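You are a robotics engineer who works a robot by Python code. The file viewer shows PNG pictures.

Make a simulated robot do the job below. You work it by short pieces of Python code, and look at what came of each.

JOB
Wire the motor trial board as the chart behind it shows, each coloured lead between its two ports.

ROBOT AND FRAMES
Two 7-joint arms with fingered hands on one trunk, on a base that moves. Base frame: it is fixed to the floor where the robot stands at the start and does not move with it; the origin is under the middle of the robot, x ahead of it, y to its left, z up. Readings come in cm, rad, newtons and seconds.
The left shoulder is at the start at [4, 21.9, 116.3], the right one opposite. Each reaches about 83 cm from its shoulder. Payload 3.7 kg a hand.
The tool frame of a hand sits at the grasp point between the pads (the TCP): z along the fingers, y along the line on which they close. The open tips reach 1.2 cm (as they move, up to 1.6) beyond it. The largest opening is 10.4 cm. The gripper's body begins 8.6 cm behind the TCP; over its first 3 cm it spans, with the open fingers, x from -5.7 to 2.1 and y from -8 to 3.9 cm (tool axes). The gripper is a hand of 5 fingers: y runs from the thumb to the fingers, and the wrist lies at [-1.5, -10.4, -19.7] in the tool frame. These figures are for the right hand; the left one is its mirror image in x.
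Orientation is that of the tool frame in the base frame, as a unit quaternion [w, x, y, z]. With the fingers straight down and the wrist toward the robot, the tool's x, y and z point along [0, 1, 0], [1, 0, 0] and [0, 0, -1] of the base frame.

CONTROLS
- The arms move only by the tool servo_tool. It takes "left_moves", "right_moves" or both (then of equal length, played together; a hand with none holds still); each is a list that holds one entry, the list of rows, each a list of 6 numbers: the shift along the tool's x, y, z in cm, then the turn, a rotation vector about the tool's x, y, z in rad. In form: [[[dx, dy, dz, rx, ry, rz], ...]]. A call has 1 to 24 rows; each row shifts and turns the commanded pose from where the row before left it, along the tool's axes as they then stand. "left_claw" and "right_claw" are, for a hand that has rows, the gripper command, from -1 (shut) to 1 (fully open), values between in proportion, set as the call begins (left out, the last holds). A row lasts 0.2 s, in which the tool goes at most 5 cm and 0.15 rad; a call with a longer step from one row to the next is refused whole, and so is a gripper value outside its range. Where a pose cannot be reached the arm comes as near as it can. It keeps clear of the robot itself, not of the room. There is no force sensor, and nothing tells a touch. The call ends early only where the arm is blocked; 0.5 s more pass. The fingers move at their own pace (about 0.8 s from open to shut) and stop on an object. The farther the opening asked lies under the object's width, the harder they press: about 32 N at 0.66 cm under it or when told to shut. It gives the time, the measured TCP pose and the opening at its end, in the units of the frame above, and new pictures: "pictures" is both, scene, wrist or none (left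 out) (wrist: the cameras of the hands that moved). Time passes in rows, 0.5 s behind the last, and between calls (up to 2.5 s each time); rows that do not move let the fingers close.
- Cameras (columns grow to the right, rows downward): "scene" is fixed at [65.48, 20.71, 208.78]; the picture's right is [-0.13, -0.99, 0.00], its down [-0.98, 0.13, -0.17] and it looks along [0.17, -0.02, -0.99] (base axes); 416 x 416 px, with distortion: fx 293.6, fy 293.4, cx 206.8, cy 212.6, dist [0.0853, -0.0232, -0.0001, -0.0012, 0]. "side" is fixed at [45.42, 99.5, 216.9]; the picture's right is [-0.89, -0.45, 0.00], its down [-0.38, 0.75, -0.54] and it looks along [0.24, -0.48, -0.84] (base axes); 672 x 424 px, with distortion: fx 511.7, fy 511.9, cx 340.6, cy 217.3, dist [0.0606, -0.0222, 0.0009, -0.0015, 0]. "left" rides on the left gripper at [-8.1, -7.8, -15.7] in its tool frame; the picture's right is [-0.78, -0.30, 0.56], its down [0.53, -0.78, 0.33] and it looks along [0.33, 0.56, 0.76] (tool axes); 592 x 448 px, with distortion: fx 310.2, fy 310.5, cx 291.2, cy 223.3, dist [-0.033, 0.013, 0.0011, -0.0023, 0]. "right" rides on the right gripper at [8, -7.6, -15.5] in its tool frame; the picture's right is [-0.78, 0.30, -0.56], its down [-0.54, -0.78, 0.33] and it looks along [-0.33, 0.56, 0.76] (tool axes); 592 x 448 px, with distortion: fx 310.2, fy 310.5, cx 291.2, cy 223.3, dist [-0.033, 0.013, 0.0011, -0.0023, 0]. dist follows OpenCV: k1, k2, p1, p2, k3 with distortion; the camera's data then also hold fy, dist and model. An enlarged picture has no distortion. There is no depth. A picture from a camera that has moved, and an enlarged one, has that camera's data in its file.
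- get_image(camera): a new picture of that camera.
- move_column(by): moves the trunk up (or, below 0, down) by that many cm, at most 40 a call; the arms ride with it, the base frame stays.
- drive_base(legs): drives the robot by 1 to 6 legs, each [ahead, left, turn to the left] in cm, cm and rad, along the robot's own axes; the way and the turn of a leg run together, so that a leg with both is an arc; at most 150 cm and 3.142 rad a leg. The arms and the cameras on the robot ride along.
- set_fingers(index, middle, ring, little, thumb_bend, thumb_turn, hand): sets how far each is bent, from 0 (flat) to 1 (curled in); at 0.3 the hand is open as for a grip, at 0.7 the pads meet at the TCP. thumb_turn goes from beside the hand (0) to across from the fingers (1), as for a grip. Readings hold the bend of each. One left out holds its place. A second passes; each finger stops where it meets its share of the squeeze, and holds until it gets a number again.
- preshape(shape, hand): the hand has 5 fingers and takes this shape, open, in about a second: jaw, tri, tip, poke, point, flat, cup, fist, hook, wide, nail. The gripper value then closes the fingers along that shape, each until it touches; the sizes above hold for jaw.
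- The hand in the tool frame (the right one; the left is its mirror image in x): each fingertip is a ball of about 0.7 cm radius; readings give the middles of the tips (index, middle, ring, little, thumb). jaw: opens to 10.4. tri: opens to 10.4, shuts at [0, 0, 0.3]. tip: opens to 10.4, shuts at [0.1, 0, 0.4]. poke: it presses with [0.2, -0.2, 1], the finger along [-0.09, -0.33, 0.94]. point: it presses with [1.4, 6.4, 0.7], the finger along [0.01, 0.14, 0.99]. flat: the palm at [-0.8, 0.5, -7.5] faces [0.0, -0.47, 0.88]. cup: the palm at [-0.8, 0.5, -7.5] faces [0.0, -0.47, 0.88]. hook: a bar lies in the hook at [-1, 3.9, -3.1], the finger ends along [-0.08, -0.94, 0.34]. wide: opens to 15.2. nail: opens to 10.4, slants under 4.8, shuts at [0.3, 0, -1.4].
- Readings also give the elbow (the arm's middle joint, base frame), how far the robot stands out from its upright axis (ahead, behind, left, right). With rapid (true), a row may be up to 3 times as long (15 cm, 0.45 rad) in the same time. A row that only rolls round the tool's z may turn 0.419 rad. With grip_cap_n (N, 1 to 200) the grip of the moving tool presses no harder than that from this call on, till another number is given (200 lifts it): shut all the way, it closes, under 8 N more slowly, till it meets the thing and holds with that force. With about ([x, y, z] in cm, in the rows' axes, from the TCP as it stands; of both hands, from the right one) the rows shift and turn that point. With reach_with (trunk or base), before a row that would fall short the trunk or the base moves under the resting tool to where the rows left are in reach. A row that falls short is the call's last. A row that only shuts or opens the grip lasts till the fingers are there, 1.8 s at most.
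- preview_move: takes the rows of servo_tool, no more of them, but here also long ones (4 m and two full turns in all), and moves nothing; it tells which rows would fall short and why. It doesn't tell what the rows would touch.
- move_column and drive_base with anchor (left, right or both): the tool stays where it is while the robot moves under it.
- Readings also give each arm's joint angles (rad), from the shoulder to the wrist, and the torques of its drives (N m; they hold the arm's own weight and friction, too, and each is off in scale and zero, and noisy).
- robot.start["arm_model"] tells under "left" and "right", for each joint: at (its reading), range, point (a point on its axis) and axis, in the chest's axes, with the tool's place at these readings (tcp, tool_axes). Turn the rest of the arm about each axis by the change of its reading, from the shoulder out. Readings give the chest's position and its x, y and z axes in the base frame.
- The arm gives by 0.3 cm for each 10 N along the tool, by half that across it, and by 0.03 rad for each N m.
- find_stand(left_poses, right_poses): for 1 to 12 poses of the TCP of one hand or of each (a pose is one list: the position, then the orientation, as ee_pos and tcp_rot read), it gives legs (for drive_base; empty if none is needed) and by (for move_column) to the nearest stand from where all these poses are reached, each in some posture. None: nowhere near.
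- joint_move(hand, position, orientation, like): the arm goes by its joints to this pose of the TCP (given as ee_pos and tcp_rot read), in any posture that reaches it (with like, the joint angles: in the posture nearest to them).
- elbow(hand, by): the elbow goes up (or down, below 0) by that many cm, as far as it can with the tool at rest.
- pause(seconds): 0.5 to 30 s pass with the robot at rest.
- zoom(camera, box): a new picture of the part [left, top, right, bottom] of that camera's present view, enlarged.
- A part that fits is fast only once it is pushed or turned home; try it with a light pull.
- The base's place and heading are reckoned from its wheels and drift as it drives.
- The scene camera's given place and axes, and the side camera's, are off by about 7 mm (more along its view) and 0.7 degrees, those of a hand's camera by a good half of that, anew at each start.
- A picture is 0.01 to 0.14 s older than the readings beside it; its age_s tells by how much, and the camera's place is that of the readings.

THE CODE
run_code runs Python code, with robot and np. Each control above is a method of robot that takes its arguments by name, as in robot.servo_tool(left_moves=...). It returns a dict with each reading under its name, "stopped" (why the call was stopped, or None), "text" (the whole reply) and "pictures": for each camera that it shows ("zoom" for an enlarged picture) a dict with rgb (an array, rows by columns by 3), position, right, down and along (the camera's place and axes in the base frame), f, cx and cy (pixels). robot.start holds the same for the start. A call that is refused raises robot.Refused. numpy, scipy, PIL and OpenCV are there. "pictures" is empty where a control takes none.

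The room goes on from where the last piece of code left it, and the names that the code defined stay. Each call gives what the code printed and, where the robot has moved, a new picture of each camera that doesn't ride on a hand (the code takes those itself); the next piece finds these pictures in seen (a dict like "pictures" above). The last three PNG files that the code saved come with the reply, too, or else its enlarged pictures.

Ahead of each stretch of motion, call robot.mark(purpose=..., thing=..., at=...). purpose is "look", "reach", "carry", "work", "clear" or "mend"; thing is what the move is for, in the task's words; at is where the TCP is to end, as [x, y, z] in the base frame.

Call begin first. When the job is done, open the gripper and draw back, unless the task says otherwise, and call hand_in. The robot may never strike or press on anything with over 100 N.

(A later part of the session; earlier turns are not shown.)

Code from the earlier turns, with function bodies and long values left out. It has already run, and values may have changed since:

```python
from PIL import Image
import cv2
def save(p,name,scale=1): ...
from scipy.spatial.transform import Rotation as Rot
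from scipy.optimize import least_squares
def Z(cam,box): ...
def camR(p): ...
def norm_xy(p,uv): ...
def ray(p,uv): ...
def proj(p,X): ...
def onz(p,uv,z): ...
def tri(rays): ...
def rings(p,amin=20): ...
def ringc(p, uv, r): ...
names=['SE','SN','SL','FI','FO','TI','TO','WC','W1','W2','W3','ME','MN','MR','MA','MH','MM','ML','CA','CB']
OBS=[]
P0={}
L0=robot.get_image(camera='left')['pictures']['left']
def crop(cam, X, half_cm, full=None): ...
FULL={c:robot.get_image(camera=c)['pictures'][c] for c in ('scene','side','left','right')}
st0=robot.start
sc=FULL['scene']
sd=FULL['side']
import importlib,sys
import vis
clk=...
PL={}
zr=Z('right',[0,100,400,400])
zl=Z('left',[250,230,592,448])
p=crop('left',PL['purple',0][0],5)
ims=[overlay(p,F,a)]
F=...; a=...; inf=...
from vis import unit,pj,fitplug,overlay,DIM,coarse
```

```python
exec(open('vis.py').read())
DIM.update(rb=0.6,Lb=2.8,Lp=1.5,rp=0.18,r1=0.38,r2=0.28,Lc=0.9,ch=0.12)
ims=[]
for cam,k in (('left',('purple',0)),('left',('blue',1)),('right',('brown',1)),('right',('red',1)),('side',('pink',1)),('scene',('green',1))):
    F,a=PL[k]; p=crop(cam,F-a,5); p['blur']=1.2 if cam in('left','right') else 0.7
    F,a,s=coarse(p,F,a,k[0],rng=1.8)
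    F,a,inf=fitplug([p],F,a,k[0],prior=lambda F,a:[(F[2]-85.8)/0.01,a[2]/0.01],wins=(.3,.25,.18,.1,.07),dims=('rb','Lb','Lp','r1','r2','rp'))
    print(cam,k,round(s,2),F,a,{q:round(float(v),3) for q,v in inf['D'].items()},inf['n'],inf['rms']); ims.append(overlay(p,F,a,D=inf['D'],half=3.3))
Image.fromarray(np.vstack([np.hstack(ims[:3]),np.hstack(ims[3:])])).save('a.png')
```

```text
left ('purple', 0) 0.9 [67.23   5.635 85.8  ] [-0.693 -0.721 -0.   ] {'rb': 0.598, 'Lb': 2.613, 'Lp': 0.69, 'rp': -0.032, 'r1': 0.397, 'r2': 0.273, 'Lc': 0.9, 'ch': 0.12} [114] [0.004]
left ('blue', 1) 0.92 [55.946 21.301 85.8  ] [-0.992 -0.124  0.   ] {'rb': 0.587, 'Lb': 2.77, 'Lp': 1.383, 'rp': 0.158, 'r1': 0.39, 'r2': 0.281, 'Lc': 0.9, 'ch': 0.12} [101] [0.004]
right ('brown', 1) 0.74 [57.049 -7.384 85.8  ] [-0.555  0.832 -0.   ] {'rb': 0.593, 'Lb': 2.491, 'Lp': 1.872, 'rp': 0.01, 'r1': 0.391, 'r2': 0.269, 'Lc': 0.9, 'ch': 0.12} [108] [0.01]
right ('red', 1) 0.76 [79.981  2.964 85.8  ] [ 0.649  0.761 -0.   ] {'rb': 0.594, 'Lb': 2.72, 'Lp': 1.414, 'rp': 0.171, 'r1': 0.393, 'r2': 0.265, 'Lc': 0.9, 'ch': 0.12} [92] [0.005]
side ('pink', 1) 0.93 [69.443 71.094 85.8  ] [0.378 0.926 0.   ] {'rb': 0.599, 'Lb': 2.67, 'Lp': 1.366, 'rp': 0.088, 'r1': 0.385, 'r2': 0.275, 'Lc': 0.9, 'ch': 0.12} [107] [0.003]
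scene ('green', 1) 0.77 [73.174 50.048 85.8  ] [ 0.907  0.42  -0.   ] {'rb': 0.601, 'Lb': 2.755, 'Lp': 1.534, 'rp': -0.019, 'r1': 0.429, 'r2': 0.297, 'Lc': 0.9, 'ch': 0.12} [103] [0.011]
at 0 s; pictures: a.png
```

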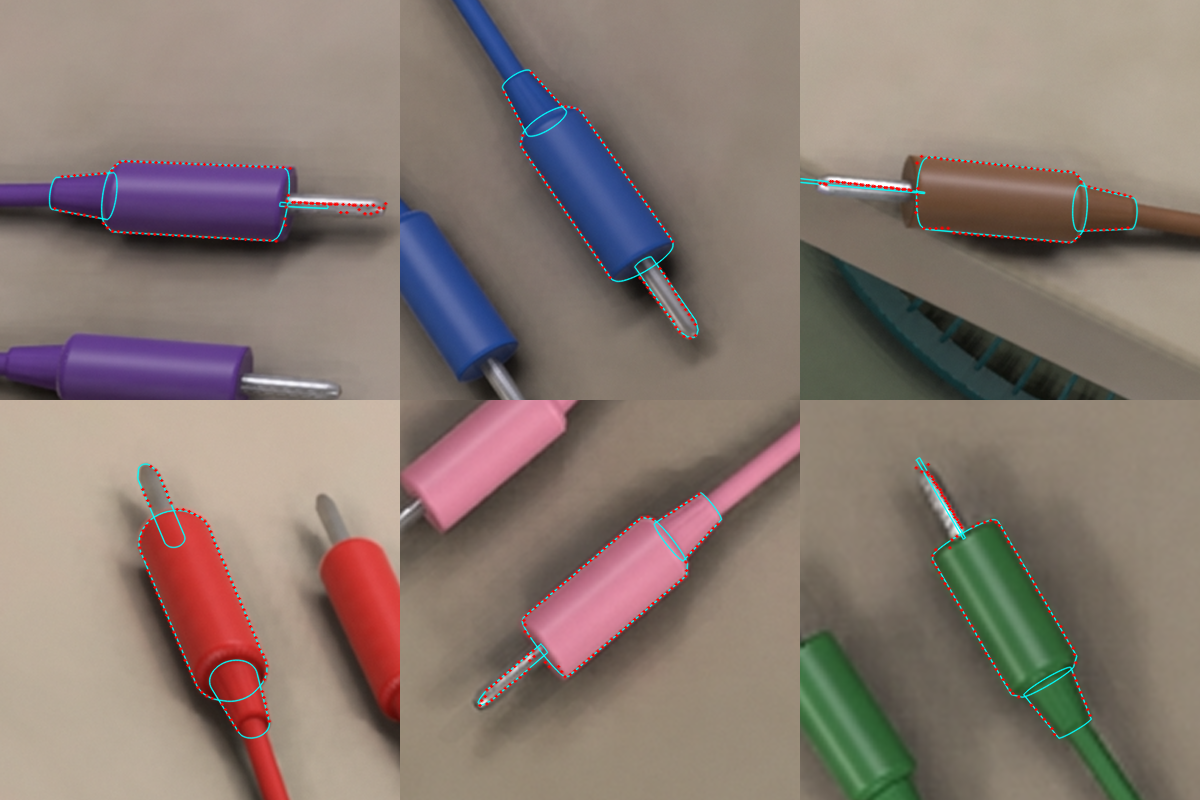

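```python
DIM.update(rb=0.6,Lb=2.78,Lp=1.42,rp=0.175,r1=0.39,r2=0.275,Lc=0.9,ch=0.12)
POBS=[]; ims=[]
for k,(F0,a0) in PL.items():
    for cam in ('scene','side','left','right'):
        uv=proj(FULL[cam],F0-1.4*a0); H,W=FULL[cam]['rgb'].shape[:2]
        if not(15<uv[0]<W-15 and 15<uv[1]<H-15) or (F0-FULL[cam]['position'])@FULL[cam]['along']<5: continue
        p=crop(cam,F0-a0,5); p['blur']=1.2 if cam in('left','right') else 0.7
        off={'scene':[0,0,0],'side':[1.3,.5,0] if k[0]!='blue' else [0,0,0],'left':[.7,.7,0],'right':[1.5,.8,0]}[cam]
        F,a,s=coarse(p,F0+off,a0,k[0],rng=1.3,dang=10)
        if s<0.6: continue
        try: F,a,inf=fitplug([p],F,a,k[0],prior=lambda F,a:[(F[2]-85.8)/0.01,a[2]/0.01],wins=(.25,.15,.08),usepin=False)
        except Exception as e: continue
        if inf['n'][0]<62 or inf['rms'][0]>0.02: continue
        POBS.append((cam,p,k,pj(p,F-1.4*a)[0],a)); print(k,cam,round(s,2),F[:2],np.degrees(np.arctan2(a[1],a[0])).round(1),inf['n'],inf['rms'])
```

```text
('pink', 0) scene 0.92 [71.063 69.806] 67.9 [78] [0.008]
('pink', 0) side 0.93 [72.449 69.955] 67.7 [79] [0.004]
('pink', 1) scene 0.92 [68.069 71.018] 67.9 [78] [0.008]
('pink', 1) side 0.93 [69.464 71.139] 67.7 [82] [0.003]
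('white', 0) scene 0.91 [53.4   65.245] 161.7 [83] [0.006]
('white', 0) side 0.93 [54.908 65.463] 161.5 [81] [0.003]
('white', 0) left 0.67 [54.692 65.435] 162.1 [68] [0.007]
('white', 1) scene 0.92 [52.409 62.206] 161.0 [84] [0.005]
('white', 1) side 0.94 [53.929 62.464] 160.7 [82] [0.003]
('white', 1) left 0.65 [53.724 62.457] 161.8 [95] [0.011]
('green', 0) scene 0.8 [71.697 52.925] 27.7 [76] [0.008]
('green', 0) side 0.79 [73.012 53.22 ] 27.8 [81] [0.014]
('green', 1) scene 0.78 [73.168 50.058] 25.2 [77] [0.007]
('green', 1) side 0.75 [74.47 50.39] 25.5 [80] [0.016]
('black', 0) scene 0.86 [60.361 32.972] -73.3 [79] [0.006]
('black', 0) side 0.78 [61.711 33.418] -73.7 [75] [0.016]
('black', 0) left 0.65 [61.628 33.672] -73.3 [70] [0.003]
('black', 1) scene 0.87 [57.296 31.771] -74.7 [81] [0.005]
('black', 1) side 0.76 [58.668 32.241] -75.0 [75] [0.017]
('orange', 0) scene 0.94 [72.181 33.085] 64.9 [78] [0.01]
('orange', 0) side 0.91 [73.399 33.522] 65.4 [76] [0.006]
('orange', 0) left 0.91 [73.408 33.876] 65.4 [74] [0.005]
('orange', 1) scene 0.93 [69.968 34.908] 61.4 [77] [0.012]
('orange', 1) side 0.92 [71.222 35.333] 61.6 [77] [0.006]
('orange', 1) left 0.92 [71.202 35.663] 61.5 [74] [0.004]
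('purple', 0) scene 0.89 [65.83   4.559] -133.8 [79] [0.01]
('purple', 0) side 0.92 [66.971  5.321] -134.5 [76] [0.01]
('purple', 0) left 0.9 [67.126  5.53 ] -134.0 [82] [0.003]
('purple', 1) scene 0.89 [63.485  6.803] -134.1 [79] [0.009]
('purple', 1) side 0.87 [64.661  7.519] -134.3 [67] [0.01]
('purple', 1) left 0.91 [64.801  7.753] -133.8 [78] [0.004]
('purple', 1) right 0.87 [65.12   7.035] -134.1 [75] [0.014]
('red', 0) scene 0.93 [80.835  0.631] 52.0 [76] [0.015]
('red', 0) side 0.83 [81.846  1.382] 51.4 [77] [0.011]
('red', 0) left 0.75 [82.179  1.598] 51.6 [93] [0.008]
('red', 0) right 0.75 [82.444  0.936] 51.3 [82] [0.01]
('red', 1) scene 0.93 [78.395  2.681] 49.8 [77] [0.011]
('red', 1) side 0.83 [79.437  3.415] 49.4 [77] [0.013]
('red', 1) left 0.82 [79.717  3.653] 49.5 [92] [0.004]
('red', 1) right 0.8 [79.989  2.972] 49.3 [81] [0.007]
('yellow', 0) scene 0.92 [ 78.261 -15.094] 72.0 [76] [0.015]
('yellow', 0) side 0.85 [ 79.236 -14.157] 71.7 [70] [0.006]
('yellow', 0) right 0.68 [ 79.955 -14.701] 72.3 [86] [0.005]
('yellow', 1) scene 0.91 [ 75.19  -14.076] 71.9 [76] [0.011]
('yellow', 1) side 0.85 [ 76.214 -13.146] 71.7 [68] [0.006]
('yellow', 1) right 0.71 [ 76.883 -13.693] 72.2 [85] [0.003]
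('brown', 0) scene 0.71 [66.394 -5.377] 100.0 [74] [0.017]
('brown', 0) side 0.86 [67.503 -4.521] 100.0 [63] [0.014]
('brown', 0) left 0.79 [67.752 -4.421] 100.9 [93] [0.005]
('brown', 0) right 0.67 [68.061 -5.031] 102.5 [88] [0.006]
('brown', 1) scene 0.78 [55.165 -7.501] 123.8 [77] [0.008]
('brown', 1) right 0.74 [56.878 -7.156] 124.2 [78] [0.004]
('blue', 0) side 0.91 [55.613 24.187] -171.2 [80] [0.008]
('blue', 0) left 0.89 [55.556 24.38 ] -170.5 [74] [0.014]
('blue', 1) side 0.9 [55.936 21.107] -176.3 [81] [0.01]
('blue', 1) left 0.92 [55.932 21.297] -172.8 [74] [0.012]
at 0 s; pictures: 114_zoom.png, 115_zoom.png, 116_zoom.png
```

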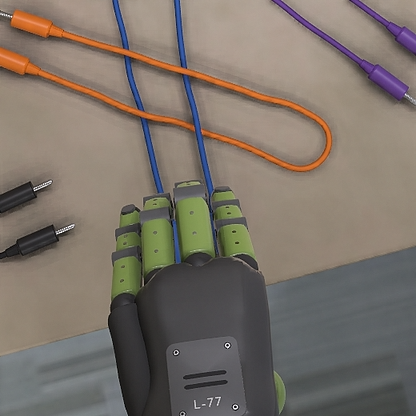

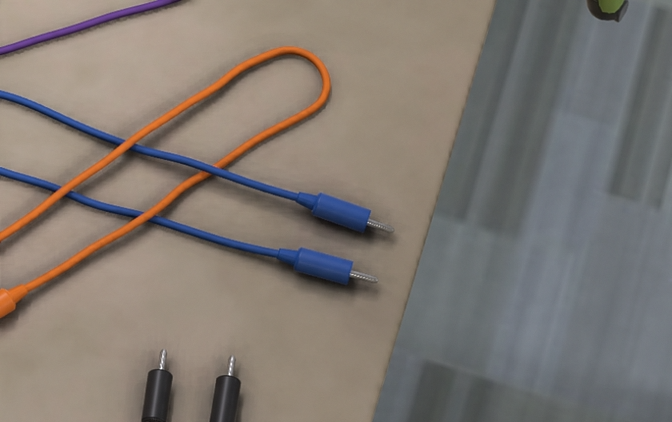

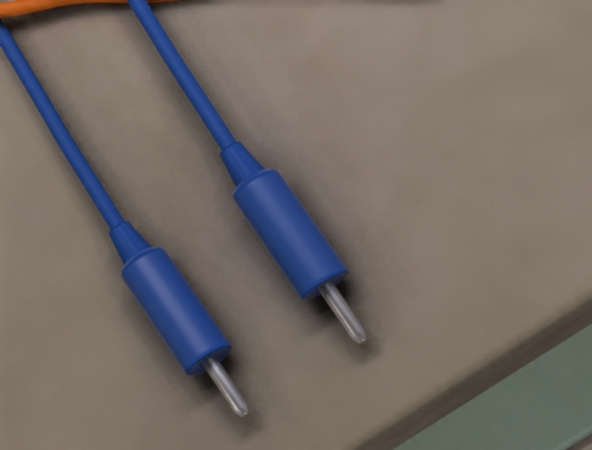

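```python
open('cal.py','w').write('''
def geo(p): return {k:(np.array(v,float) if k in('position','right','down','along') else v) for k,v in p.items() if k in('position','right','down','along','f','cx','cy')}
def Rz(t): return np.array([[np.cos(t),-np.sin(t),0],[np.sin(t),np.cos(t),0],[0,0,1]])
def drift(d,c):
    # reading frame -> world: turn d[2] about the stand's centre c, shift d[:2]
    R=Rz(d[2]); c=np.array([c[0],c[1],0]); return R,c-R@c+np.array([d[0],d[1],0])
def corrected(g,c,dr=None,sh=None):
    R=camR(g); pos=g['position']+R@c[:3]; R=R@Rot.from_rotvec(c[3:]).as_matrix()
    if sh is not None: pos=pos+R@sh[:3]; R=R@Rot.from_rotvec(sh[3:]).as_matrix()
    if dr is not None: pos=dr[0]@pos+dr[1]; R=dr[0]@R
    q=dict(g); q.update(position=pos,R=R,right=R[:,0],down=R[:,1],along=R[:,2]); return q
CAMS=['scene','side','left','right']
def bundle(verbose=True):
    lm=sorted({o['lm'] for o in BO},key=str); shots=sorted({o['shot'] for o in BO if o['cam'] in('left','right')})
    idx={}; x0=[]; sg=[]; mean=[]
    def add(k,v,s,m=None):
        idx[k]=slice(len(x0),len(x0)+len(v)); x0.extend(v); sg.extend(s); mean.extend(np.zeros(len(v)) if m is None else m)
    for c in CAMS: add(c,CAL[c],[.5,.5,.9,.009,.009,.009] if c in CAMS[:2] else [.3,.3,.3,.005,.005,.005])
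    for i,s in enumerate(STANDS): add(('st',i),s['d'],[1e-4,1e-4,1e-6] if i==0 else [2,2,.05])
    for s in shots: add(('sh',s),np.zeros(6),[.03]*3+[.001]*3)
    for k in lm: add(k,LM[k][:2],[50,50],LM[k][:2])
    add('z',[W['zp'],W['zl']],[50,50],[W['zp'],W['zl']])
    x0=np.array(x0,float); sg=np.array(sg); mean=np.array(mean)
    def one(x,o):
        hand=o['cam'] in('left','right')
        q=corrected(o['g'],x[idx[o['cam']]],drift(x[idx['st',o['st']]],STANDS[o['st']]['c']) if hand else None,x[idx['sh',o['shot']]] if hand else None)
        X=np.r_[x[idx[o['lm']]],x[idx['z']][0 if o['lm'] in names else 1]]
        return (pj(q,X)[0]-o['uv'])/q['f']*((X-q['position'])@q['along'])/o['sg']
    x=x0.copy()
    for it in range(4):
        J=np.zeros((2*len(BO),len(x))); r=np.zeros(2*len(BO))
        for i,o in enumerate(BO):
            e=one(x,o); w=1/np.sqrt(1+(e@e)/9) if it else 1; r[2*i:2*i+2]=e*w; o['e']=np.linalg.norm(e)*o['sg']
            ks=[o['cam'],o['lm'],'z']+([('st',o['st']),('sh',o['shot'])] if o['cam'] in('left','right') else [])
            for k in ks:
                for j in range(idx[k].start,idx[k].stop):
                    y=x.copy(); y[j]+=1e-5; J[2*i:2*i+2,j]=(one(y,o)-e)/1e-5*w
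        H=J.T@J+np.diag(1/sg**2); x-=np.linalg.solve(H,J.T@r+(x-mean)/sg**2)
    sd=np.sqrt(np.diag(np.linalg.inv(H)))
    for c in CAMS:
        CAL[c]=x[idx[c]]
        if verbose: print(c,CAL[c]*[1,1,1,57.3,57.3,57.3],'sd',sd[idx[c]]*[1,1,1,57.3,57.3,57.3],'rms',np.round(np.sqrt(np.mean([o['e']**2 for o in BO if o['cam']==c])),3))
    for i,s in enumerate(STANDS): s['d']=x[idx['st',i]]
    W['zp'],W['zl']=x[idx['z']]
    for k in lm: LM[k]=np.r_[x[idx[k]],W['zp'] if k in names else W['zl']]
    if verbose: print(W,sd[idx['z']],'stand',STANDS[-1]['d'],sd[idx['st',len(STANDS)-1]])
def DR(): return drift(STANDS[-1]['d'],STANDS[-1]['c'])
def fix(cam,p):
    q=corrected(p,CAL[cam],DR() if cam in('left','right') else None); q['raw']=geo(p); q['cam']=cam
    q['blur']=1.2 if cam in('left','right') else 0.7
    return q
''')
exec(open('cal.py').read())
CAL={c:np.zeros(6) for c in CAMS}; STANDS=[dict(d=np.zeros(3),c=np.zeros(2))]; W=dict(zp=89.7,zl=85.8)
LM={n:P0[n].copy() for n in names}; LM.update({k:F-1.4*a for k,(F,a) in PL.items()})
BO=[dict(cam=c,g=geo(p),lm=n,uv=uv,st=0,shot=c+'0',sg=0.015) for c,p,n,uv in OBS]+[dict(cam=c,g=geo(p),lm=k,uv=uv,st=0,shot=c+'0',sg=0.04) for c,p,k,uv,a in POBS]
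bundle()
for n in names: print(n,LM[n])
print(np.linalg.norm(LM['ME']-LM['ML'])/6, [(o['cam'],o['lm'],round(o['e'],2)) for o in BO if o['e']>0.08])
for k in PL:
    aa=unit(np.median([o[4] for o in POBS if o[2]==k],axis=0)); PL[k]=(LM[k]+1.4*aa,aa)
def blank(): Image.new('RGB',(8,8)).save('z.png')
blank()
```

```text
scene [-0.409 -0.746  1.072  0.088 -0.158  0.051] sd [0.234 0.272 0.415 0.092 0.07  0.159] rms 0.008
side [ 0.234  0.161 -0.348  0.045 -0.089 -0.168] sd [0.325 0.26  0.624 0.048 0.098 0.14 ] rms 0.01
left [ 0.283 -0.372 -0.148 -0.278 -0.105  0.285] sd [0.205 0.195 0.201 0.113 0.09  0.132] rms 0.013
right [-0.357  0.072 -0.283  0.002 -0.271  0.109] sd [0.213 0.233 0.217 0.175 0.165 0.162] rms 0.015
{'zp': np.float64(89.9021158671265), 'zl': np.float64(85.88712084161193)} [0.306 0.321] stand [-0. -0. -0.] [0. 0. 0.]
SE [83.467 72.452 89.902]
SN [83.992 68.164 89.902]
SL [84.515 63.888 89.902]
FI [85.414 56.557 89.902]
FO [85.943 52.269 89.902]
TI [87.069 43.105 89.902]
TO [87.595 38.828 89.902]
WC [88.925 27.962 89.902]
W1 [89.451 23.671 89.902]
W2 [89.974 19.393 89.902]
W3 [90.499 15.108 89.902]
ME [99.156 60.019 89.902]
MN [99.683 55.736 89.902]
MR [100.208  51.443  89.902]
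MA [100.733  47.156  89.902]
MH [101.259  42.872  89.902]
MM [101.783  38.587  89.902]
ML [102.309  34.31   89.902]
CA [103.708  22.896  89.902]
CB [104.233  18.607  89.902]
4.317000119147946 []
at 0 s; pictures: z.png
```

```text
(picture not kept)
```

```python
open('kin.py','w').write('''
AM=robot.start['arm_model']
def rod(w,t):
    K=np.array([[0,-w[2],w[1]],[w[2],0,-w[0]],[-w[1],w[0],0]]); return np.eye(3)+np.sin(t)*K+(1-np.cos(t))*K@K
ARM={}
for h in('left','right'):
    m=AM[h]; u,s,vt=np.linalg.svd(np.array(m['tool_axes']).T)
    ARM[h]=dict(at=np.array(m['at']),lo=np.array(m['range'])[:,0],hi=np.array(m['range'])[:,1],P=np.array(m['point']),A=np.array([unit(a) for a in m['axis']]),tcp=np.array(m['tcp']),R=u@vt)
def fk(h,q):
    m=ARM[h]; R=np.eye(3); t=np.zeros(3); Ps=[]; As=[]
    for i in range(7):
        Ps.append(R@m['P'][i]+t); As.append(R@m['A'][i]); Ri=rod(m['A'][i],q[i]-m['at'][i]); t=t+R@(m['P'][i]-Ri@m['P'][i]); R=R@Ri
    return R@m['tcp']+t,R@m['R'],np.array(Ps),np.array(As)
def rv(R):
    v=np.array([R[2,1]-R[1,2],R[0,2]-R[2,0],R[1,0]-R[0,1]])/2; s=np.linalg.norm(v); c=(np.trace(R)-1)/2
    if s<1e-6 and c<0: return Rot.from_matrix(R).as_rotvec()
    return v*(np.arctan2(s,c)/s if s>1e-9 else 1)
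def ik(h,p,R,q0,n=60,mg=0.06,center=0.0):
    m=ARM[h]; q=np.clip(q0,m['lo']+mg,m['hi']-mg); mid=(m['lo']+m['hi'])/2; hw=(m['hi']-m['lo'])/2
    for it in range(n):
        x,Rc,Ps,As=fk(h,q); e=np.r_[(p-x)/25,rv(R@Rc.T)]; er=np.linalg.norm(e)
        if er<1e-3 and (center==0 or it>8): break
        J=np.vstack([np.cross(As,x-Ps).T/25,As.T]); fr=np.ones(7)
        for k in range(3):
            Jf=J*fr; Ji=Jf.T@np.linalg.inv(Jf@Jf.T+(1e-4+0.02*er*er)*np.eye(6)); dq=Ji@e
            if center: dq+=fr*((np.eye(7)-Ji@Jf)@(-center*((q-mid)/hw)**5))*(it<n-10 and it<8)
            b=((q+dq>m['hi']-mg)&(q>=m['hi']-mg-1e-9))|((q+dq<m['lo']+mg)&(q<=m['lo']+mg+1e-9))
            if not (b&(fr>0)).any(): break
            fr[b]=0
        dq*=min(1,0.5/max(np.abs(dq).max(),1e-9)); q=np.clip(q+dq,m['lo']+mg,m['hi']-mg)
    return q,er
def chest(st): return Rz(st[2]),np.array([st[0],st[1],st[3]])+Rz(st[2])@np.array([0.38,0,0])
TA=np.radians(6.98); U=np.array([np.cos(TA),np.sin(TA),0]); V=np.array([-np.sin(TA),np.cos(TA),0]); ZZ=np.array([0,0,1.])
def stand(u,v,deg,z): c=u*U+v*V; return (c[0],c[1],TA+np.radians(deg),z)
def atool(h,al): return np.array([np.sin(al)*(1 if h=='left' else -1),0,np.cos(al)])
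def Rfrom(h,a,y,al):
    t=atool(h,al); T=np.array([t,[0,1,0],np.cross(t,[0,1,0])]).T
    return np.array([a,y,np.cross(a,y)]).T@T.T
def Rpick(h,a,al):
    a=unit([a[0],a[1],0]); return Rfrom(h,a,np.cross(a,ZZ)*(1 if h=='left' else -1)*np.sign(al),al)
def Rins(h,az,al):
    # az: heading (rad, from the board's forward axis) in which the fingers lean
    f=Rz(az)@U; return Rfrom(h,-ZZ,np.cross(ZZ,f)*(1 if h=='left' else -1)*np.sign(al),al)
def clearance(h,q,st):
    Rc,tc=chest(st); x,R,Ps,As=fk(h,q); sh,el,wr=Ps[1],Ps[3],Ps[5]; c=99
    for X,r in [(el,6.5),((sh+el)/2,6),((el+wr)/2,5),(wr,6)]:
        w=Rc@X+tc; u=w@U
        top=85.3 if u<82 else 97
        c=min(c,np.hypot(max(0,54-u),max(0,w[2]-top))-r,114-u-r)
        c=min(c,np.linalg.norm(np.maximum(0,np.abs(X-[0,0,-12])-[13,13,30]))-r)
    return c
def margin(h,q): m=ARM[h]; d=np.minimum(q-m['lo'],m['hi']-q); return d.min()
RNG=np.random.default_rng(0)
def sols(h,p,R,st,n=10):
    Rc,tc=chest(st); pc=Rc.T@(p-tc); Rr=Rc.T@R; m=ARM[h]; out=[]
    wr=pc+Rr@(m['R'].T@(m['P'][5]-m['tcp']))
    if np.linalg.norm(wr-m['P'][1])>61.5: return out
    for i in range(n):
        q0=np.r_[RNG.uniform([0,0,-2,0.5],[2,1.5,1,2]),RNG.uniform(m['lo'][4:],m['hi'][4:])*0.8]
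        q,e=ik(h,pc,Rr,q0,n=40,center=0.5)
        if e<3e-3: out.append((min(margin(h,q),clearance(h,q,st)/10),q))
    return sorted(out,key=lambda s:-s[0])
''')
exec(open('kin.py').read())
scf=fix('scene',Z('scene',[0,0,416,416])); 
for cam,uv in (('scene',(238/3,997/3)),('scene',(1240/3,746/3)),('side',(779/2,840/2)),('side',(1018/2,27/2)),('scene',(213/3,763/3))):
    o,d=ray(FULL[cam],uv); g=corrected(geo(FULL[cam]),CAL[cam]); d=g['R']@camR(FULL[cam]).T@d; X=g['position']+d*(85.3-g['position'][2])/d[2]; print(cam,X@U,X@V)
for n in names: print(n,round(LM[n]@U,2),round(LM[n]@V,2),end='; ')
print()
for h in('left','right'):
    m=ARM[h]; print(np.linalg.norm(m['P'][3]-m['P'][1]),np.linalg.norm(m['P'][5]-m['P'][3]),[np.linalg.norm(fk(h,np.r_[m['at'][:3],e,m['at'][4:]])[2][5]-m['P'][1]).round(1) for e in (0.035,.2,.4,.6,2.5)])
import time; t=time.time()
al=np.radians(42)
def report(h,st,azs=(-40,-20,0,20,40)):
    print(h,np.round(st,2))
    s=''
    for k,(F,a) in PL.items():
        if k[1]: continue
        o=sols(h,F-1.7*a,Rpick(h,a,al),st); s+=f"{k[0]}:{o[0][0]:.2f}({o[0][1][5]:.1f}) " if o else f"{k[0]}:-- "
    print(s); s=''
    for n in('SE','FO','WC','W3','ME','MH','CB'):
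        s+=n+':'
        for az in azs:
            o=sols(h,LM[n]+[0,0,1.8],Rins(h,np.radians(az),al),st,5); s+=f"{o[0][0]:.1f}," if o else '--,'
        s+=' '
    print(s)
report('left',stand(23,8,-35,118)); report('left',stand(23,8,0,118)); report('right',stand(23,15,35,118)); print(time.time()-t); blank()
```

```text
scene 55.742779172926994 67.17601985576957
scene 54.313876194402944 -68.73122733506938
side 54.747157327421846 64.32841289862469
side 55.14711274720316 -102.48058151307674
scene 86.05270668387176 65.57178042224308
SE 91.65 61.77; SN 91.65 57.45; SL 91.65 53.14; FI 91.65 45.76; FO 91.66 41.44; TI 91.66 32.2; TO 91.66 27.9; WC 91.66 16.95; W1 91.66 12.62; W2 91.66 8.32; W3 91.66 4.0; ME 105.72 47.52; MN 105.72 43.21; MR 105.72 38.88; MA 105.72 34.56; MH 105.72 30.25; MM 105.72 25.93; ML 105.72 21.62; CA 105.72 10.12; CB 105.72 5.8; 
31.781172099216224 29.34914990250995 [np.float64(61.1), np.float64(61.1), np.float64(60.6), np.float64(59.5), np.float64(23.1)]
31.777383466862087 29.356692593001682 [np.float64(61.1), np.float64(61.1), np.float64(60.6), np.float64(59.5), np.float64(23.1)]
left [ 21.86  10.74  -0.49 118.  ]
pink:0.52(-0.8) white:0.63(1.4) green:0.56(1.1) black:0.77(1.2) orange:0.20(-1.2) purple:-0.28(1.9) red:0.37(-1.6) yellow:-- brown:0.03(1.9) blue:0.14(1.9) 
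SE:0.7,0.7,0.8,0.7,0.2, FO:0.5,0.4,0.3,0.4,0.2, WC:0.2,0.3,0.3,0.2,0.2, W3:0.5,0.4,0.3,0.1,--, ME:0.2,0.2,0.2,0.2,--, MH:0.2,0.2,0.2,0.2,--, CB:0.2,0.2,0.2,--,--, 
left [ 21.86  10.74   0.12 118.  ]
pink:0.89(-0.7) white:0.26(1.7) green:0.77(-1.0) black:0.39(1.6) orange:0.56(-1.4) purple:-- red:-- yellow:-- brown:-- blue:0.07(1.9) 
SE:0.7,0.9,0.8,0.7,--, FO:0.4,0.8,0.6,0.4,--, WC:0.2,0.3,0.4,--,--, W3:0.4,0.0,--,--,--, ME:--,--,--,--,--, MH:--,--,--,--,--, CB:--,--,--,--,--, 
right [ 21.01  17.68   0.73 118.  ]
pink:-- white:-- green:0.89(-0.6) black:0.21(1.8) orange:0.81(-1.0) purple:0.14(-1.9) red:0.86(1.1) yellow:-- brown:0.42(1.6) blue:0.12(1.9) 
SE:--,--,--,--,--, FO:--,--,--,0.3,0.5, WC:0.1,0.1,0.3,0.1,0.4, W3:0.2,0.2,0.2,0.3,0.1, ME:--,--,--,--,--, MH:--,--,--,--,0.2, CB:--,--,0.2,0.2,0.2, 
1.9939265251159668
at 0 s; pictures: z.png
```

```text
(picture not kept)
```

```python
def tf(X): return np.array([X@U,X@V])
def mk(u,v,deg): return (u*U+v*V+ZZ*W['zl'],Rz(np.radians(deg))@U)
cands={k[0]+str(k[1]):PL[k] for k in PL if k[1]==0 or k[0]=='brown'}
cands.update(brown2=mk(73,11,-115),blue2=mk(66,22,-135),white2=mk(67,45,125),purple2=mk(69,0,-160))
for k,(F,a) in cands.items(): print(k,tf(F).round(0),round(np.degrees(np.arctan2(a@V,a@U))),end='; ')
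print()
for st in [(24,v,d,z) for z in(123,) for d in(-25,-40,-55) for v in(-15,-5,5,15)]:
    s=''; S=stand(*st)
    for k,(F,a) in cands.items():
        o=sols('left',F-1.7*a,Rpick('left',a,al),S,14); s+=f"{k[:3]+k[-1]}:{o[0][0]:.2f} " if o else f"{k[:3]+k[-1]}: --  "
    s+='| '
    for n in('SE','ME','CB','W3'):
        b=[az for az in(-45,-30,-15,0,15,30) if (lambda o:o and o[0][0]>0.15)(sols('left',LM[n]+[0,0,1.8],Rins('left',np.radians(az),al),S,4))]
        s+=f"{n}:{(b[0],b[-1]) if b else '-'} "
    print(st,s)
blank()
```

```text
pink0 [80. 61.] 61; white0 [62. 58.] 155; green0 [79. 44.] 21; black0 [65. 26.] -80; orange0 [77. 24.] 58; purple0 [67. -3.] -141; red0 [81. -9.] 45; yellow0 [ 77. -24.] 65; brown0 [ 67. -13.] 94; brown1 [ 55. -13.] 117; blue0 [58. 17.] -178; brown2 [73. 11.] -115; blue2 [66. 22.] -135; white2 [67. 45.] 125; purple2 [69.  0.] -160; 
(24, -15, -25, 123) pin0:0.37 whi0:0.82 gre0:0.89 bla0:0.20 ora0:0.46 pur0:-0.28 red0:0.57 yel0:0.36 bro0:0.18 bro1:0.16 blu0:0.20 bro2:-0.28 blu2:-0.28 whi2:0.80 pur2:-0.28 | SE:- ME:- CB:(-45, 0) W3:(-45, 30) 
(24, -5, -25, 123) pin0:0.79 whi0:0.62 gre0:0.82 bla0:0.49 ora0:0.36 pur0:-0.28 red0:0.55 yel0:0.10 bro0:0.11 bro1:0.06 blu0:0.17 bro2:-0.28 blu2:-0.28 whi2:0.42 pur2:-0.28 | SE:(-15, 30) ME:- CB:(-45, 0) W3:(-45, 15) 
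(24, 5, -25, 123) pin0:0.84 whi0:0.47 gre0:0.73 bla0:0.71 ora0:0.38 pur0:-0.28 red0:0.51 yel0: --  bro0: --  bro1: --  blu0:0.14 bro2:-0.28 blu2:-0.28 whi2:0.30 pur2: --  | SE:(-45, 30) ME:(-45, 0) CB:(-45, -15) W3:(-45, 15) 
(24, 15, -25, 123) pin0:0.67 whi0:0.23 gre0:0.51 bla0:0.83 ora0:0.51 pur0: --  red0:0.17 yel0: --  bro0: --  bro1: --  blu0:0.26 bro2:-0.28 blu2:-0.28 whi2:0.22 pur2: --  | SE:(-45, 30) ME:(-45, 15) CB:(-45, -45) W3:(-45, 0) 
(24, -15, -40, 123) pin0: --  whi0:0.70 gre0:0.57 bla0:0.20 ora0:0.43 pur0:-0.28 red0:0.40 yel0:0.28 bro0:0.12 bro1:0.22 blu0:0.36 bro2:-0.28 blu2:-0.28 whi2:0.75 pur2:-0.28 | SE:- ME:- CB:(-45, 30) W3:(-45, 30) 
(24, -5, -40, 123) pin0:0.72 whi0:0.83 gre0:0.68 bla0:0.56 ora0:0.28 pur0:-0.28 red0:0.43 yel0:0.26 bro0:0.17 bro1:0.13 blu0:0.22 bro2:-0.28 blu2:-0.28 whi2:0.61 pur2:-0.28 | SE:(-15, 30) ME:(-15, 0) CB:(-45, 15) W3:(-45, 0) 
(24, 5, -40, 123) pin0:0.72 whi0:0.77 gre0:0.74 bla0:0.81 ora0:0.25 pur0:-0.28 red0:0.38 yel0:-0.01 bro0:0.14 bro1:0.04 blu0:0.22 bro2:-0.28 blu2:-0.28 whi2:0.47 pur2:-0.28 | SE:(-45, 30) ME:(-30, 15) CB:(-45, 0) W3:(-45, 30) 
(24, 15, -40, 123) pin0:0.65 whi0:0.40 gre0:0.49 bla0:0.72 ora0:0.34 pur0:-0.28 red0:0.44 yel0: --  bro0: --  bro1: --  blu0:0.28 bro2:-0.28 blu2:-0.28 whi2:0.21 pur2: --  | SE:(-45, 30) ME:(-45, 30) CB:(-45, -15) W3:(-30, 15) 
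(24, -15, -55, 123) pin0: --  whi0:0.49 gre0:0.20 bla0: --  ora0:0.31 pur0:-0.28 red0:0.27 yel0:0.09 bro0:0.10 bro1:0.23 blu0:0.65 bro2:-0.28 blu2:-0.28 whi2:0.46 pur2:-0.28 | SE:- ME:- CB:(-45, 30) W3:(-45, 30) 
(24, -5, -55, 123) pin0:0.50 whi0:0.77 gre0:0.47 bla0:0.39 ora0:0.28 pur0:-0.28 red0:0.41 yel0:0.25 bro0:0.13 bro1:0.19 blu0:0.56 bro2:-0.28 blu2:-0.28 whi2:0.63 pur2:-0.28 | SE:(0, 30) ME:(-15, 15) CB:(-45, 30) W3:(-45, 30) 
(24, 5, -55, 123) pin0:0.48 whi0:0.79 gre0:0.49 bla0:0.54 ora0:0.18 pur0:-0.28 red0:0.35 yel0:0.37 bro0:0.14 bro1:0.09 blu0:0.37 bro2:-0.28 blu2:-0.28 whi2:0.44 pur2:-0.28 | SE:(-45, 30) ME:(-45, 30) CB:(-45, 15) W3:(-45, 30) 
(24, 15, -55, 123) pin0:0.50 whi0:0.67 gre0:0.45 bla0:0.71 ora0:0.21 pur0:-0.28 red0:0.31 yel0: --  bro0:0.09 bro1: --  blu0:0.30 bro2:-0.28 blu2:-0.28 whi2:0.36 pur2:-0.28 | SE:(-45, 30) ME:(-45, 30) CB:(-45, 0) W3:(-45, 30)
at 0 s; pictures: z.png
```

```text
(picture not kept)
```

```python
def clearance(h,q,st):
    Rc,tc=chest(st); x,R,Ps,As=fk(h,q); sh,el,wr=Ps[1],Ps[3],Ps[5]; c=99
    for X,r in [(el,6.5),((sh+el)/2,6),((el+wr)/2,5),(wr,6)]:
        w=Rc@X+tc; u=w@U; v=w@V
        c=min(c,np.hypot(max(0,55-u),max(0,w[2]-85.3))-r,114-u-r,np.linalg.norm([max(0,87-u),max(0,-v),max(0,w[2]-90)])-r,np.linalg.norm([u-91.65,max(0,3-v),max(0,w[2]-95)])-r)
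        if X is not sh: c=min(c,np.linalg.norm(np.maximum(0,np.abs(X-[0,0,-12])-[10,12,30]))-r)
    return c
for st in [(25,1,-52,123),(25,-2,-45,123),(25,-3,-52,123),(25,-2,-48,118)]:
    S=stand(*st); print(st)
    for k,(F,a) in cands.items():
        o=sols('left',F-1.7*a,Rpick('left',a,al),S,24)
        if st==(25,1,-52,123): print(k,[(round(m,2),q.round(1).tolist()) for m,q in o[:1]],[ (round(m,2),q.round(1).tolist()) for m,q in o if q[5]*o[0][1][5]<0][:1])
        else: print(k,round(o[0][0],2) if o else None,end=' ')
    print()
    for n in('SE','TO','ME','MH','CB','W3'):
        b=[az for az in range(-45,46,15) if (lambda o:o and o[0][0]>0.15)(sols('left',LM[n]+[0,0,1.8],Rins('left',np.radians(az),al),S,4))]
        o=sols('left',LM[n]+[0,0,1.8],Rins('left',0,al),S,14)
        print(n,(b[0],b[-1]) if b else None,*(([(round(m,2),q.round(1).tolist()) for m,q in o[:1]],[ (round(m,2),q.round(1).tolist()) for m,q in o if q[5]*o[0][1][5]<0][:1],'\n') if st==(25,1,-52,123) else ()),end=' ')
    print()
blank()
```

```text
(25, 1, -52, 123)
pink0 [(np.float64(0.43), [-0.2, 0.4, 2.1, 1.3, 0.8, -1.2, -2.1])] [(np.float64(0.41), [-0.7, 1.5, -1.6, 1.3, 2.4, 1.2, -0.2])]
white0 [(np.float64(0.81), [-0.2, 1.8, -1.7, 1.5, -1.7, 0.6, -1.3])] [(np.float64(0.49), [-0.7, 1.8, -1.3, 1.5, 1.5, -0.6, 1.9])]
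green0 [(np.float64(0.55), [-0.5, 0.1, 1.8, 1.5, -1.7, 1.4, 0.9])] [(np.float64(0.43), [-0.3, 0.2, 1.9, 1.5, 1.2, -1.6, -2.3])]
black0 [(np.float64(0.66), [0.0, 1.8, -1.8, 1.5, 0.3, 1.3, -1.2])] [(np.float64(0.21), [-0.7, 1.8, -1.3, 1.5, -2.7, -1.4, 1.8])]
orange0 [(np.float64(0.19), [-0.7, 1.7, -0.7, 2.3, -0.2, -1.6, 1.8])] [(np.float64(0.07), [0.8, -0.3, 2.1, 2.3, -2.7, 1.2, 0.8])]
purple0 [(np.float64(0.3), [1.2, 1.2, -1.8, 1.4, -0.8, 1.6, -0.3])] [(np.float64(0.16), [1.4, -0.1, 2.1, 1.4, -2.0, -1.8, 1.5])]
red0 [(np.float64(0.39), [-0.0, 0.0, -0.0, 2.0, -0.7, -1.3, -0.2])] [(np.float64(0.15), [0.1, 0.6, -0.5, 2.0, 2.7, 1.6, -2.8])]
yellow0 [(np.float64(0.27), [0.5, -0.1, -0.4, 1.2, -0.9, -1.7, 0.4])] [(np.float64(0.21), [0.6, -0.0, -0.5, 1.2, 2.4, 1.8, -2.7])]
brown0 [(np.float64(0.2), [1.5, 0.2, -2.3, 1.5, -1.6, 1.8, -1.1])] [(np.float64(0.13), [1.5, 0.2, -2.2, 1.5, 1.4, -1.9, 2.0])]
brown1 [(np.float64(0.13), [1.4, 0.1, -2.2, 1.4, -1.3, 1.9, -0.8])] [(np.float64(0.11), [1.4, 0.1, -2.2, 1.4, 1.8, -1.9, 2.4])]
blue0 [(np.float64(0.35), [0.8, 1.5, -1.7, 2.0, -1.4, 1.7, -0.5])] [(np.float64(0.34), [0.7, 1.5, -1.5, 2.0, 1.8, -1.7, 2.6])]
brown2 [(np.float64(-0.01), [1.0, 1.6, -1.8, 1.3, -0.6, 1.5, -0.5])] [(np.float64(-0.01), [1.3, 0.5, 2.2, 1.3, -2.0, -1.9, 1.5])]
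blue2 [(np.float64(0.31), [0.9, 1.7, -1.9, 1.5, -0.9, 1.6, -0.8])] [(np.float64(0.3), [-0.4, 1.7, -0.9, 1.5, 2.5, -1.4, 2.2])]
white2 [(np.float64(0.48), [0.3, 1.8, -1.8, 2.0, 0.7, -1.3, 2.1])] [(np.float64(0.42), [0.1, 1.8, -1.6, 2.0, -2.4, 1.2, -1.0])]
purple2 [(np.float64(0.25), [1.4, -0.1, 2.1, 1.3, 0.9, 1.8, -1.8])] [(np.float64(0.17), [1.3, -0.1, 1.9, 1.3, -2.1, -1.8, 1.3])]

SE (-30, 45) [(np.float64(0.8), [-0.3, 0.7, 1.8, 1.1, 0.1, -0.9, 1.1])] [(np.float64(0.29), [1.7, 2.3, -2.2, 1.1, -2.5, 0.5, -0.8])] 
 TO (-45, 45) [(np.float64(0.44), [1.5, 0.2, 2.1, 2.0, -0.2, -0.5, -0.3])] [(np.float64(0.27), [0.6, 1.8, -1.5, 2.0, -2.6, 1.3, 0.3])] 
 ME (-45, 30) [(np.float64(0.44), [0.5, 0.8, 1.6, 0.9, -0.7, -0.7, 1.1])] [(np.float64(0.44), [0.6, 1.7, -1.7, 0.9, -2.2, 0.5, -0.2])] 
 MH (-45, 45) [(np.float64(0.44), [0.3, 0.5, 1.0, 1.3, -0.6, -1.1, 1.7])] [(np.float64(0.44), [-0.6, 1.8, -0.3, 1.3, -2.3, 0.9, 0.1])] 
 CB (-30, 30) [(np.float64(0.64), [0.6, 0.2, 0.6, 1.2, 2.1, 1.3, -1.1])] [(np.float64(0.58), [0.7, 0.2, 0.7, 1.2, -1.1, -1.3, 2.0])] 
 W3 (-30, 30) [(np.float64(0.26), [0.4, -0.1, 0.6, 1.8, -1.1, -1.5, 1.9])] [(np.float64(0.21), [1.4, 1.2, -2.0, 1.8, -2.3, 1.8, 0.4])] 
 
(25, -2, -45, 123)
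pink0 0.73 white0 0.8 green0 0.63 black0 0.65 orange0 0.22 purple0 0.3 red0 0.41 yellow0 0.27 brown0 0.18 brown1 0.14 blue0 0.27 brown2 -0.01 blue2 0.31 white2 0.52 purple2 0.26 
SE (-30, 45) TO (-45, 45) ME (-30, 15) MH (-45, 30) CB (-45, 15) W3 (-30, 45) 
(25, -3, -52, 123)
pink0 0.58 white0 0.86 green0 0.6 black0 0.54 orange0 0.23 purple0 0.3 red0 0.41 yellow0 0.31 brown0 0.21 brown1 0.19 blue0 0.43 brown2 -0.01 blue2 0.31 white2 0.5 purple2 0.31 
SE (-15, 45) TO (-45, 45) ME (-30, 15) MH (-45, 45) CB (-45, 30) W3 (-30, 45) 
(25, -2, -48, 118)
pink0 0.52 white0 0.66 green0 0.46 black0 0.6 orange0 0.08 purple0 0.3 red0 0.29 yellow0 0.3 brown0 0.18 brown1 0.15 blue0 0.44 brown2 -0.01 blue2 0.31 white2 0.41 purple2 0.26 
SE (-30, 45) TO (-45, 45) ME (-30, 30) MH (-45, 45) CB (-45, 30) W3 (-30, 45)
at 0 s; pictures: z.png
```

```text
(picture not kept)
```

```python
S=stand(25,-2,-48,123); th=S[2]+0.004
A_=np.array([[np.sin(th),-(1-np.cos(th))],[1-np.cos(th),np.sin(th)]])/th
leg=np.linalg.solve(A_,np.array(S[:2])-[-0.04,0.13]); print(leg,th)
robot.mark(purpose='reach',thing='yellow lead',at=[79,-18,118])
r=robot.move_column(by=6.5)
r=robot.drive_base(legs=[[float(leg[0]),float(leg[1]),float(th)]]); print(r['text'])
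r=robot.preshape(shape='tip',hand='left'); print(r['text']); ST=r
save(robot.get_image(camera='left')['pictures']['left'],'a.png',1.5)
```

```text
[23.7    9.818] -0.7119340591680741
clock: 4.1
left_ee_pos: [79.37, -18.23, 117.84]
left_tcp_rot: [-0.002, 0.909, 0.417, -0.001]
left_finger_gap: 10.32
left_shape: jaw
left_bend: [0.3, 0.3, 0.3, 0.3, 0.3, 0.97]
left_fingertips: [[-0.56, 5.78, 0.28], [1.0, 5.91, 0.44], [2.81, 6.02, 0.02], [4.28, 5.66, -1.95], [-0.01, -5.91, 0.18]]
left_joint angles: [1.412, 0.71, -0.836, 1.751, 1.014, -1.784, 0.756]
left_joint torques: [16.13, 1.16, 8.0, 0.7, -0.26, 0.58, 0.21]
left_elbow: [73.4, 13.74, 120.3]
right_ee_pos: [45.56, -41.97, 112.39]
right_tcp_rot: [-0.001, 0.909, 0.417, 0.0]
right_finger_gap: 10.36
right_shape: jaw
right_bend: [0.3, 0.3, 0.3, 0.3, 0.3, 0.97]
right_fingertips: [[0.62, 5.9, 0.26], [-1.06, 5.92, 0.41], [-2.85, 5.93, -0.05], [-4.36, 5.68, -1.89], [0.0, -5.94, 0.11]]
right_joint angles: [1.227, 0.806, -0.791, 2.213, 1.03, -1.888, 1.054]
right_joint torques: [11.56, 2.21, 5.36, 0.27, -0.45, 0.15, 0.1]
right_elbow: [15.68, -49.26, 116.63]
trunk travel left (down, up): [-46.7, 0.5]
robot x, y, heading: [24.2, 1.15, -0.713]
stands out: [62.0, 29.1, 49.4, 51.4]
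chest position: [24.63, 0.83, 122.92]
chest axes: [[0.7581, -0.6522, -0.0034], [0.6522, 0.7581, 0.0], [0.0026, -0.0022, 1.0]]
clock: 5.0
left_ee_pos: [79.36, -18.06, 117.86]
left_tcp_rot: [-0.001, 0.909, 0.417, 0.0]
left_finger_gap: 9.76
left_shape: tip
left_bend: [0.31, 0.92, 0.93, 0.92, 0.3, 0.97]
left_fingertips: [[0.07, 5.89, 0.21], [0.93, -0.34, -4.57], [2.5, -0.69, -5.21], [3.66, -0.86, -5.61], [-0.01, -5.91, 0.18]]
left_joint angles: [1.412, 0.712, -0.836, 1.752, 1.014, -1.784, 0.756]
left_joint torques: [17.82, 0.59, 7.36, 0.18, -0.26, 0.58, 0.21]
left_elbow: [73.4, 13.74, 120.3]
right_ee_pos: [45.59, -42.07, 112.51]
right_tcp_rot: [0.0, 0.909, 0.417, 0.0]
right_finger_gap: 10.36
right_shape: jaw
right_bend: [0.3, 0.3, 0.3, 0.3, 0.3, 0.97]
right_fingertips: [[0.62, 5.9, 0.26], [-1.06, 5.92, 0.41], [-2.85, 5.93, -0.05], [-4.36, 5.68, -1.89], [0.0, -5.94, 0.11]]
right_joint angles: [1.227, 0.806, -0.789, 2.215, 1.03, -1.89, 1.056]
right_joint torques: [11.78, 2.21, 5.79, 0.11, -0.48, 0.27, 0.03]
right_elbow: [15.46, -49.3, 116.49]
trunk travel left (down, up): [-46.7, 0.5]
robot x, y, heading: [24.21, 1.15, -0.713]
stands out: [60.9, 29.1, 49.4, 51.4]
chest position: [24.39, 0.79, 122.82]
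chest axes: [[0.7581, -0.6522, -0.0027], [0.6522, 0.7581, 0.0], [0.0021, -0.0018, 1.0]]
at 6 s; pictures: scene, side, a.png
```

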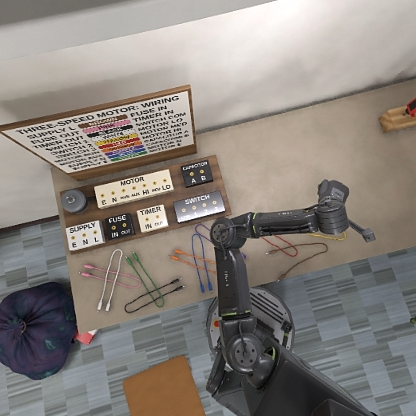

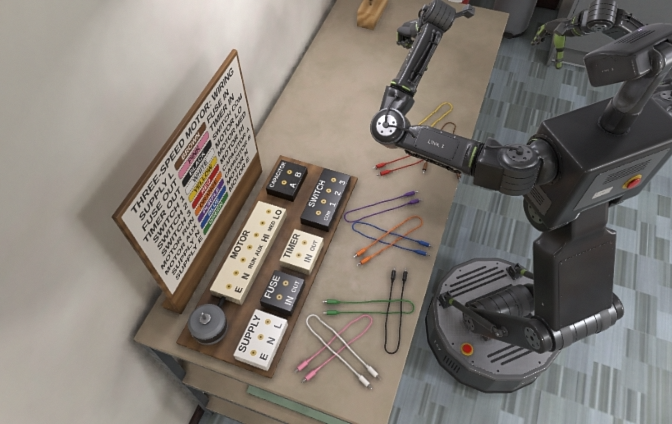

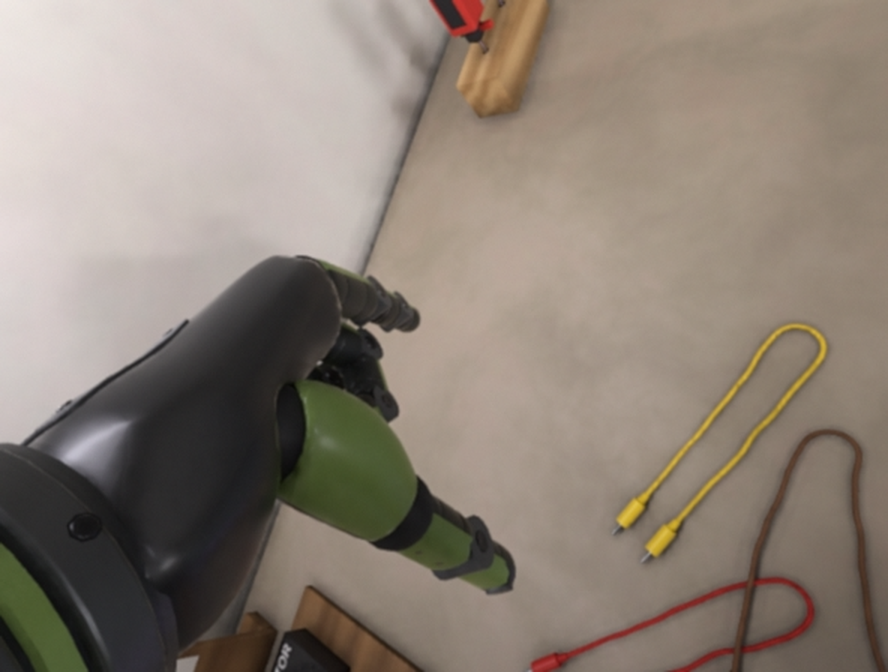

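```python
open('obs.py','w').write('''
SHOT=[0]
def view(cam):
    p=robot.get_image(camera=cam)['pictures'][cam]; q=fix(cam,p); q['full']=p; FULL[cam]=q; return q
def inview(cam,X,m=10):
    q=FULL[cam]; c=(np.array(X)-q['position'])@q['R']
    if c[2]<5 or abs(c[0]/c[2])>1.2 or abs(c[1]/c[2])>1: return False
    uv=proj(q,X); H,Wd=q['rgb'].shape[:2]; return m<uv[0]<Wd-m and m<uv[1]<H-m
def cz(cam,X,half=5): return fix(cam,crop(cam,X,half))
def lying(F,a): return [(F[2]-W['zl'])/0.01,a[2]/0.01]
def findport(q,X,tol=0.6):
    ppc=q['f']/((X-q['position'])@q['R'][:,2]); uv=pj(q,X)[0]; res=0.025; n=72
    g=(np.arange(-n,n+1))*res; XX,YY=np.meshgrid(g,g); P=X+XX.reshape(-1,1)*[1,0,0]+YY.reshape(-1,1)*[0,1,0]
    m=pj(q,P).astype(np.float32).reshape(2*n+1,2*n+1,2); H,Wd=q['rgb'].shape[:2]
    w=cv2.remap(q['rgb'].astype(np.float32),m[...,0],m[...,1],cv2.INTER_LINEAR); yel=(w[...,0]+w[...,1])/2-w[...,2]
    k=int(1.05/res); rr=np.hypot(*np.mgrid[-k:k+1,-k:k+1])*res; T=((rr<0.75)&(rr>0.3)).astype(np.float32)
    r=cv2.matchTemplate(yel,T,cv2.TM_CCOEFF_NORMED); j,i=np.unravel_index(r.argmax(),r.shape); c=np.array([g[i+k],g[j+k]])
    if r[j,i]<0.6 or np.linalg.norm(c)>tol: return None
    # edge points of the outer rim, circle fit (copes with a part hidden)
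    th=np.arange(64)*np.pi/32; t=np.arange(0.55,0.95,0.01); D2=np.c_[np.cos(th),np.sin(th)]; ys=cv2.GaussianBlur(yel,(0,0),1)
    xy=(c+t[None,:,None]*D2[:,None])/res+n; pr=cv2.remap(ys,xy[...,0].astype(np.float32),xy[...,1].astype(np.float32),cv2.INTER_LINEAR)
    hi,lo=pr[:,:6].mean(1),pr[:,-6:].mean(1); ok=(np.abs(hi-np.median(hi))<.3*np.median(hi-lo))&(np.abs(lo-np.median(lo))<.3*np.median(hi-lo))
    if ok.sum()<40: return None
    e=t[0]-0.005+0.01*np.clip((pr-lo[:,None])/(hi-lo+1e-6)[:,None],0,1).sum(1); E=(c+e[:,None]*D2)[ok]
    o=least_squares(lambda x:np.linalg.norm(E-x[:2],axis=1)-x[2],[c[0],c[1],.75],loss='soft_l1',f_scale=0.02)
    if np.median(np.abs(o.fun))>0.03: return None
    return X+[o.x[0],o.x[1],0]
def observe(cam,plugs=True,ports=True,rng=1.2,maxd=75,add=True,quiet=False,fresh=True):
    q0=view(cam) if fresh else FULL[cam]; SHOT[0]+=1; out=[]
    for k in (names if ports else [])+(list(PL) if plugs else []):
        if k in USED: continue
        X=LM[k]
        if not inview(cam,X,14) or np.linalg.norm(X-q0['position'])>maxd: continue
        el=unit(q0['position']-X)[2]
        if el<0.25: continue
        if k in names:
            q=cz(cam,X,3); Y=findport(q,X,min(rng,0.75))
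            if Y is None: continue
            sg=0.015
        else:
            q=cz(cam,X,4.5); F,a=PL[k]; F=X+1.4*a; F,a,s=coarse(q,F,a,k[0],rng=rng,dang=5)
            if s<0.62: continue
            try: F,a,inf=fitplug([q],F,a,k[0],prior=lying,wins=(.25,.15,.08),usepin=False)
            except Exception: continue
            if inf['n'][0]<66 or inf['rms'][0]>0.016: continue
            Y=F-1.4*a; sg=0.04
        out.append((k,(Y-X)[:2]))
        if add: BO.append(dict(cam=cam,g=q['raw'],lm=k,uv=pj(q,Y)[0],st=len(STANDS)-1,shot=SHOT[0],sg=sg))
    if not quiet: print(cam,[(k if k in names else k[0]+str(k[1]),d.round(2).tolist()) for k,d in out])
    return out
def pose(r=None,h='left'):
    r=r or ST; q=r[h+'_tcp_rot']; R=Rot.from_quat([q[1],q[2],q[3],q[0]]).as_matrix(); D=DR()
    return D[0]@np.array(r[h+'_ee_pos'])+D[1],D[0]@R
def campose(h='left'):
    # tool pose from the hand camera's given place (finer than the rounded quaternion)
    g=FULL[h]['raw']; Rc=camR(g); R=Rc@MOUNT[h][1].T; D=DR()
    return D[0]@(g['position']-R@MOUNT[h][0])+D[1],D[0]@R
def chestpose(r=None):
    r=r or ST; u,s,vt=np.linalg.svd(np.array(r['chest axes']).T); D=DR(); return D[0]@u@vt,D[0]@np.array(r['chest position'])+D[1]
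def toread(p,R):
    D=DR(); q=Rot.from_matrix(D[0].T@R).as_quat(); return (D[0].T@(p-D[1])).tolist(),[q[3],q[0],q[1],q[2]]
''')
exec(open('obs.py').read())
USED=set(); STANDS.append(dict(d=np.zeros(3),c=np.array(ST['robot x, y, heading'][:2])))
observe('left'); observe('right',maxd=90); bundle()
print(type(ST['left_tcp_rot']),ST['left_tcp_rot'],ST['left_ee_pos'])
p,R=pose(); D=DR(); g=FULL['left']['raw']; q=ST['left_tcp_rot']; R0=Rot.from_quat([q[1],q[2],q[3],q[0]]).as_matrix()
print(R0.T@(g['position']-ST['left_ee_pos']),R0.T@camR(g))
q=st0['left_tcp_rot']; R0=Rot.from_quat([q[1],q[2],q[3],q[0]]).as_matrix(); print(R0.T@(L0['position']-st0['left_ee_pos']),R0.T@camR(L0))
save(FULL['right'],'a.png',1.5); save(Z('side',[370,0,460,60]),'b.png',1.5)
```

```text
left [('yellow0', [-1.0, -0.74]), ('yellow1', [-0.99, -0.74])]
right []
Traceback (most recent call last):
  File "code20", line 66, in <module>
    observe('left'); observe('right',maxd=90); bundle()
                                               ~~~~~~^^
TypeError: '<' not supported between instances of 'int' and 'str'
at 9 s; pictures: 124_zoom.png, 125_zoom.png
```

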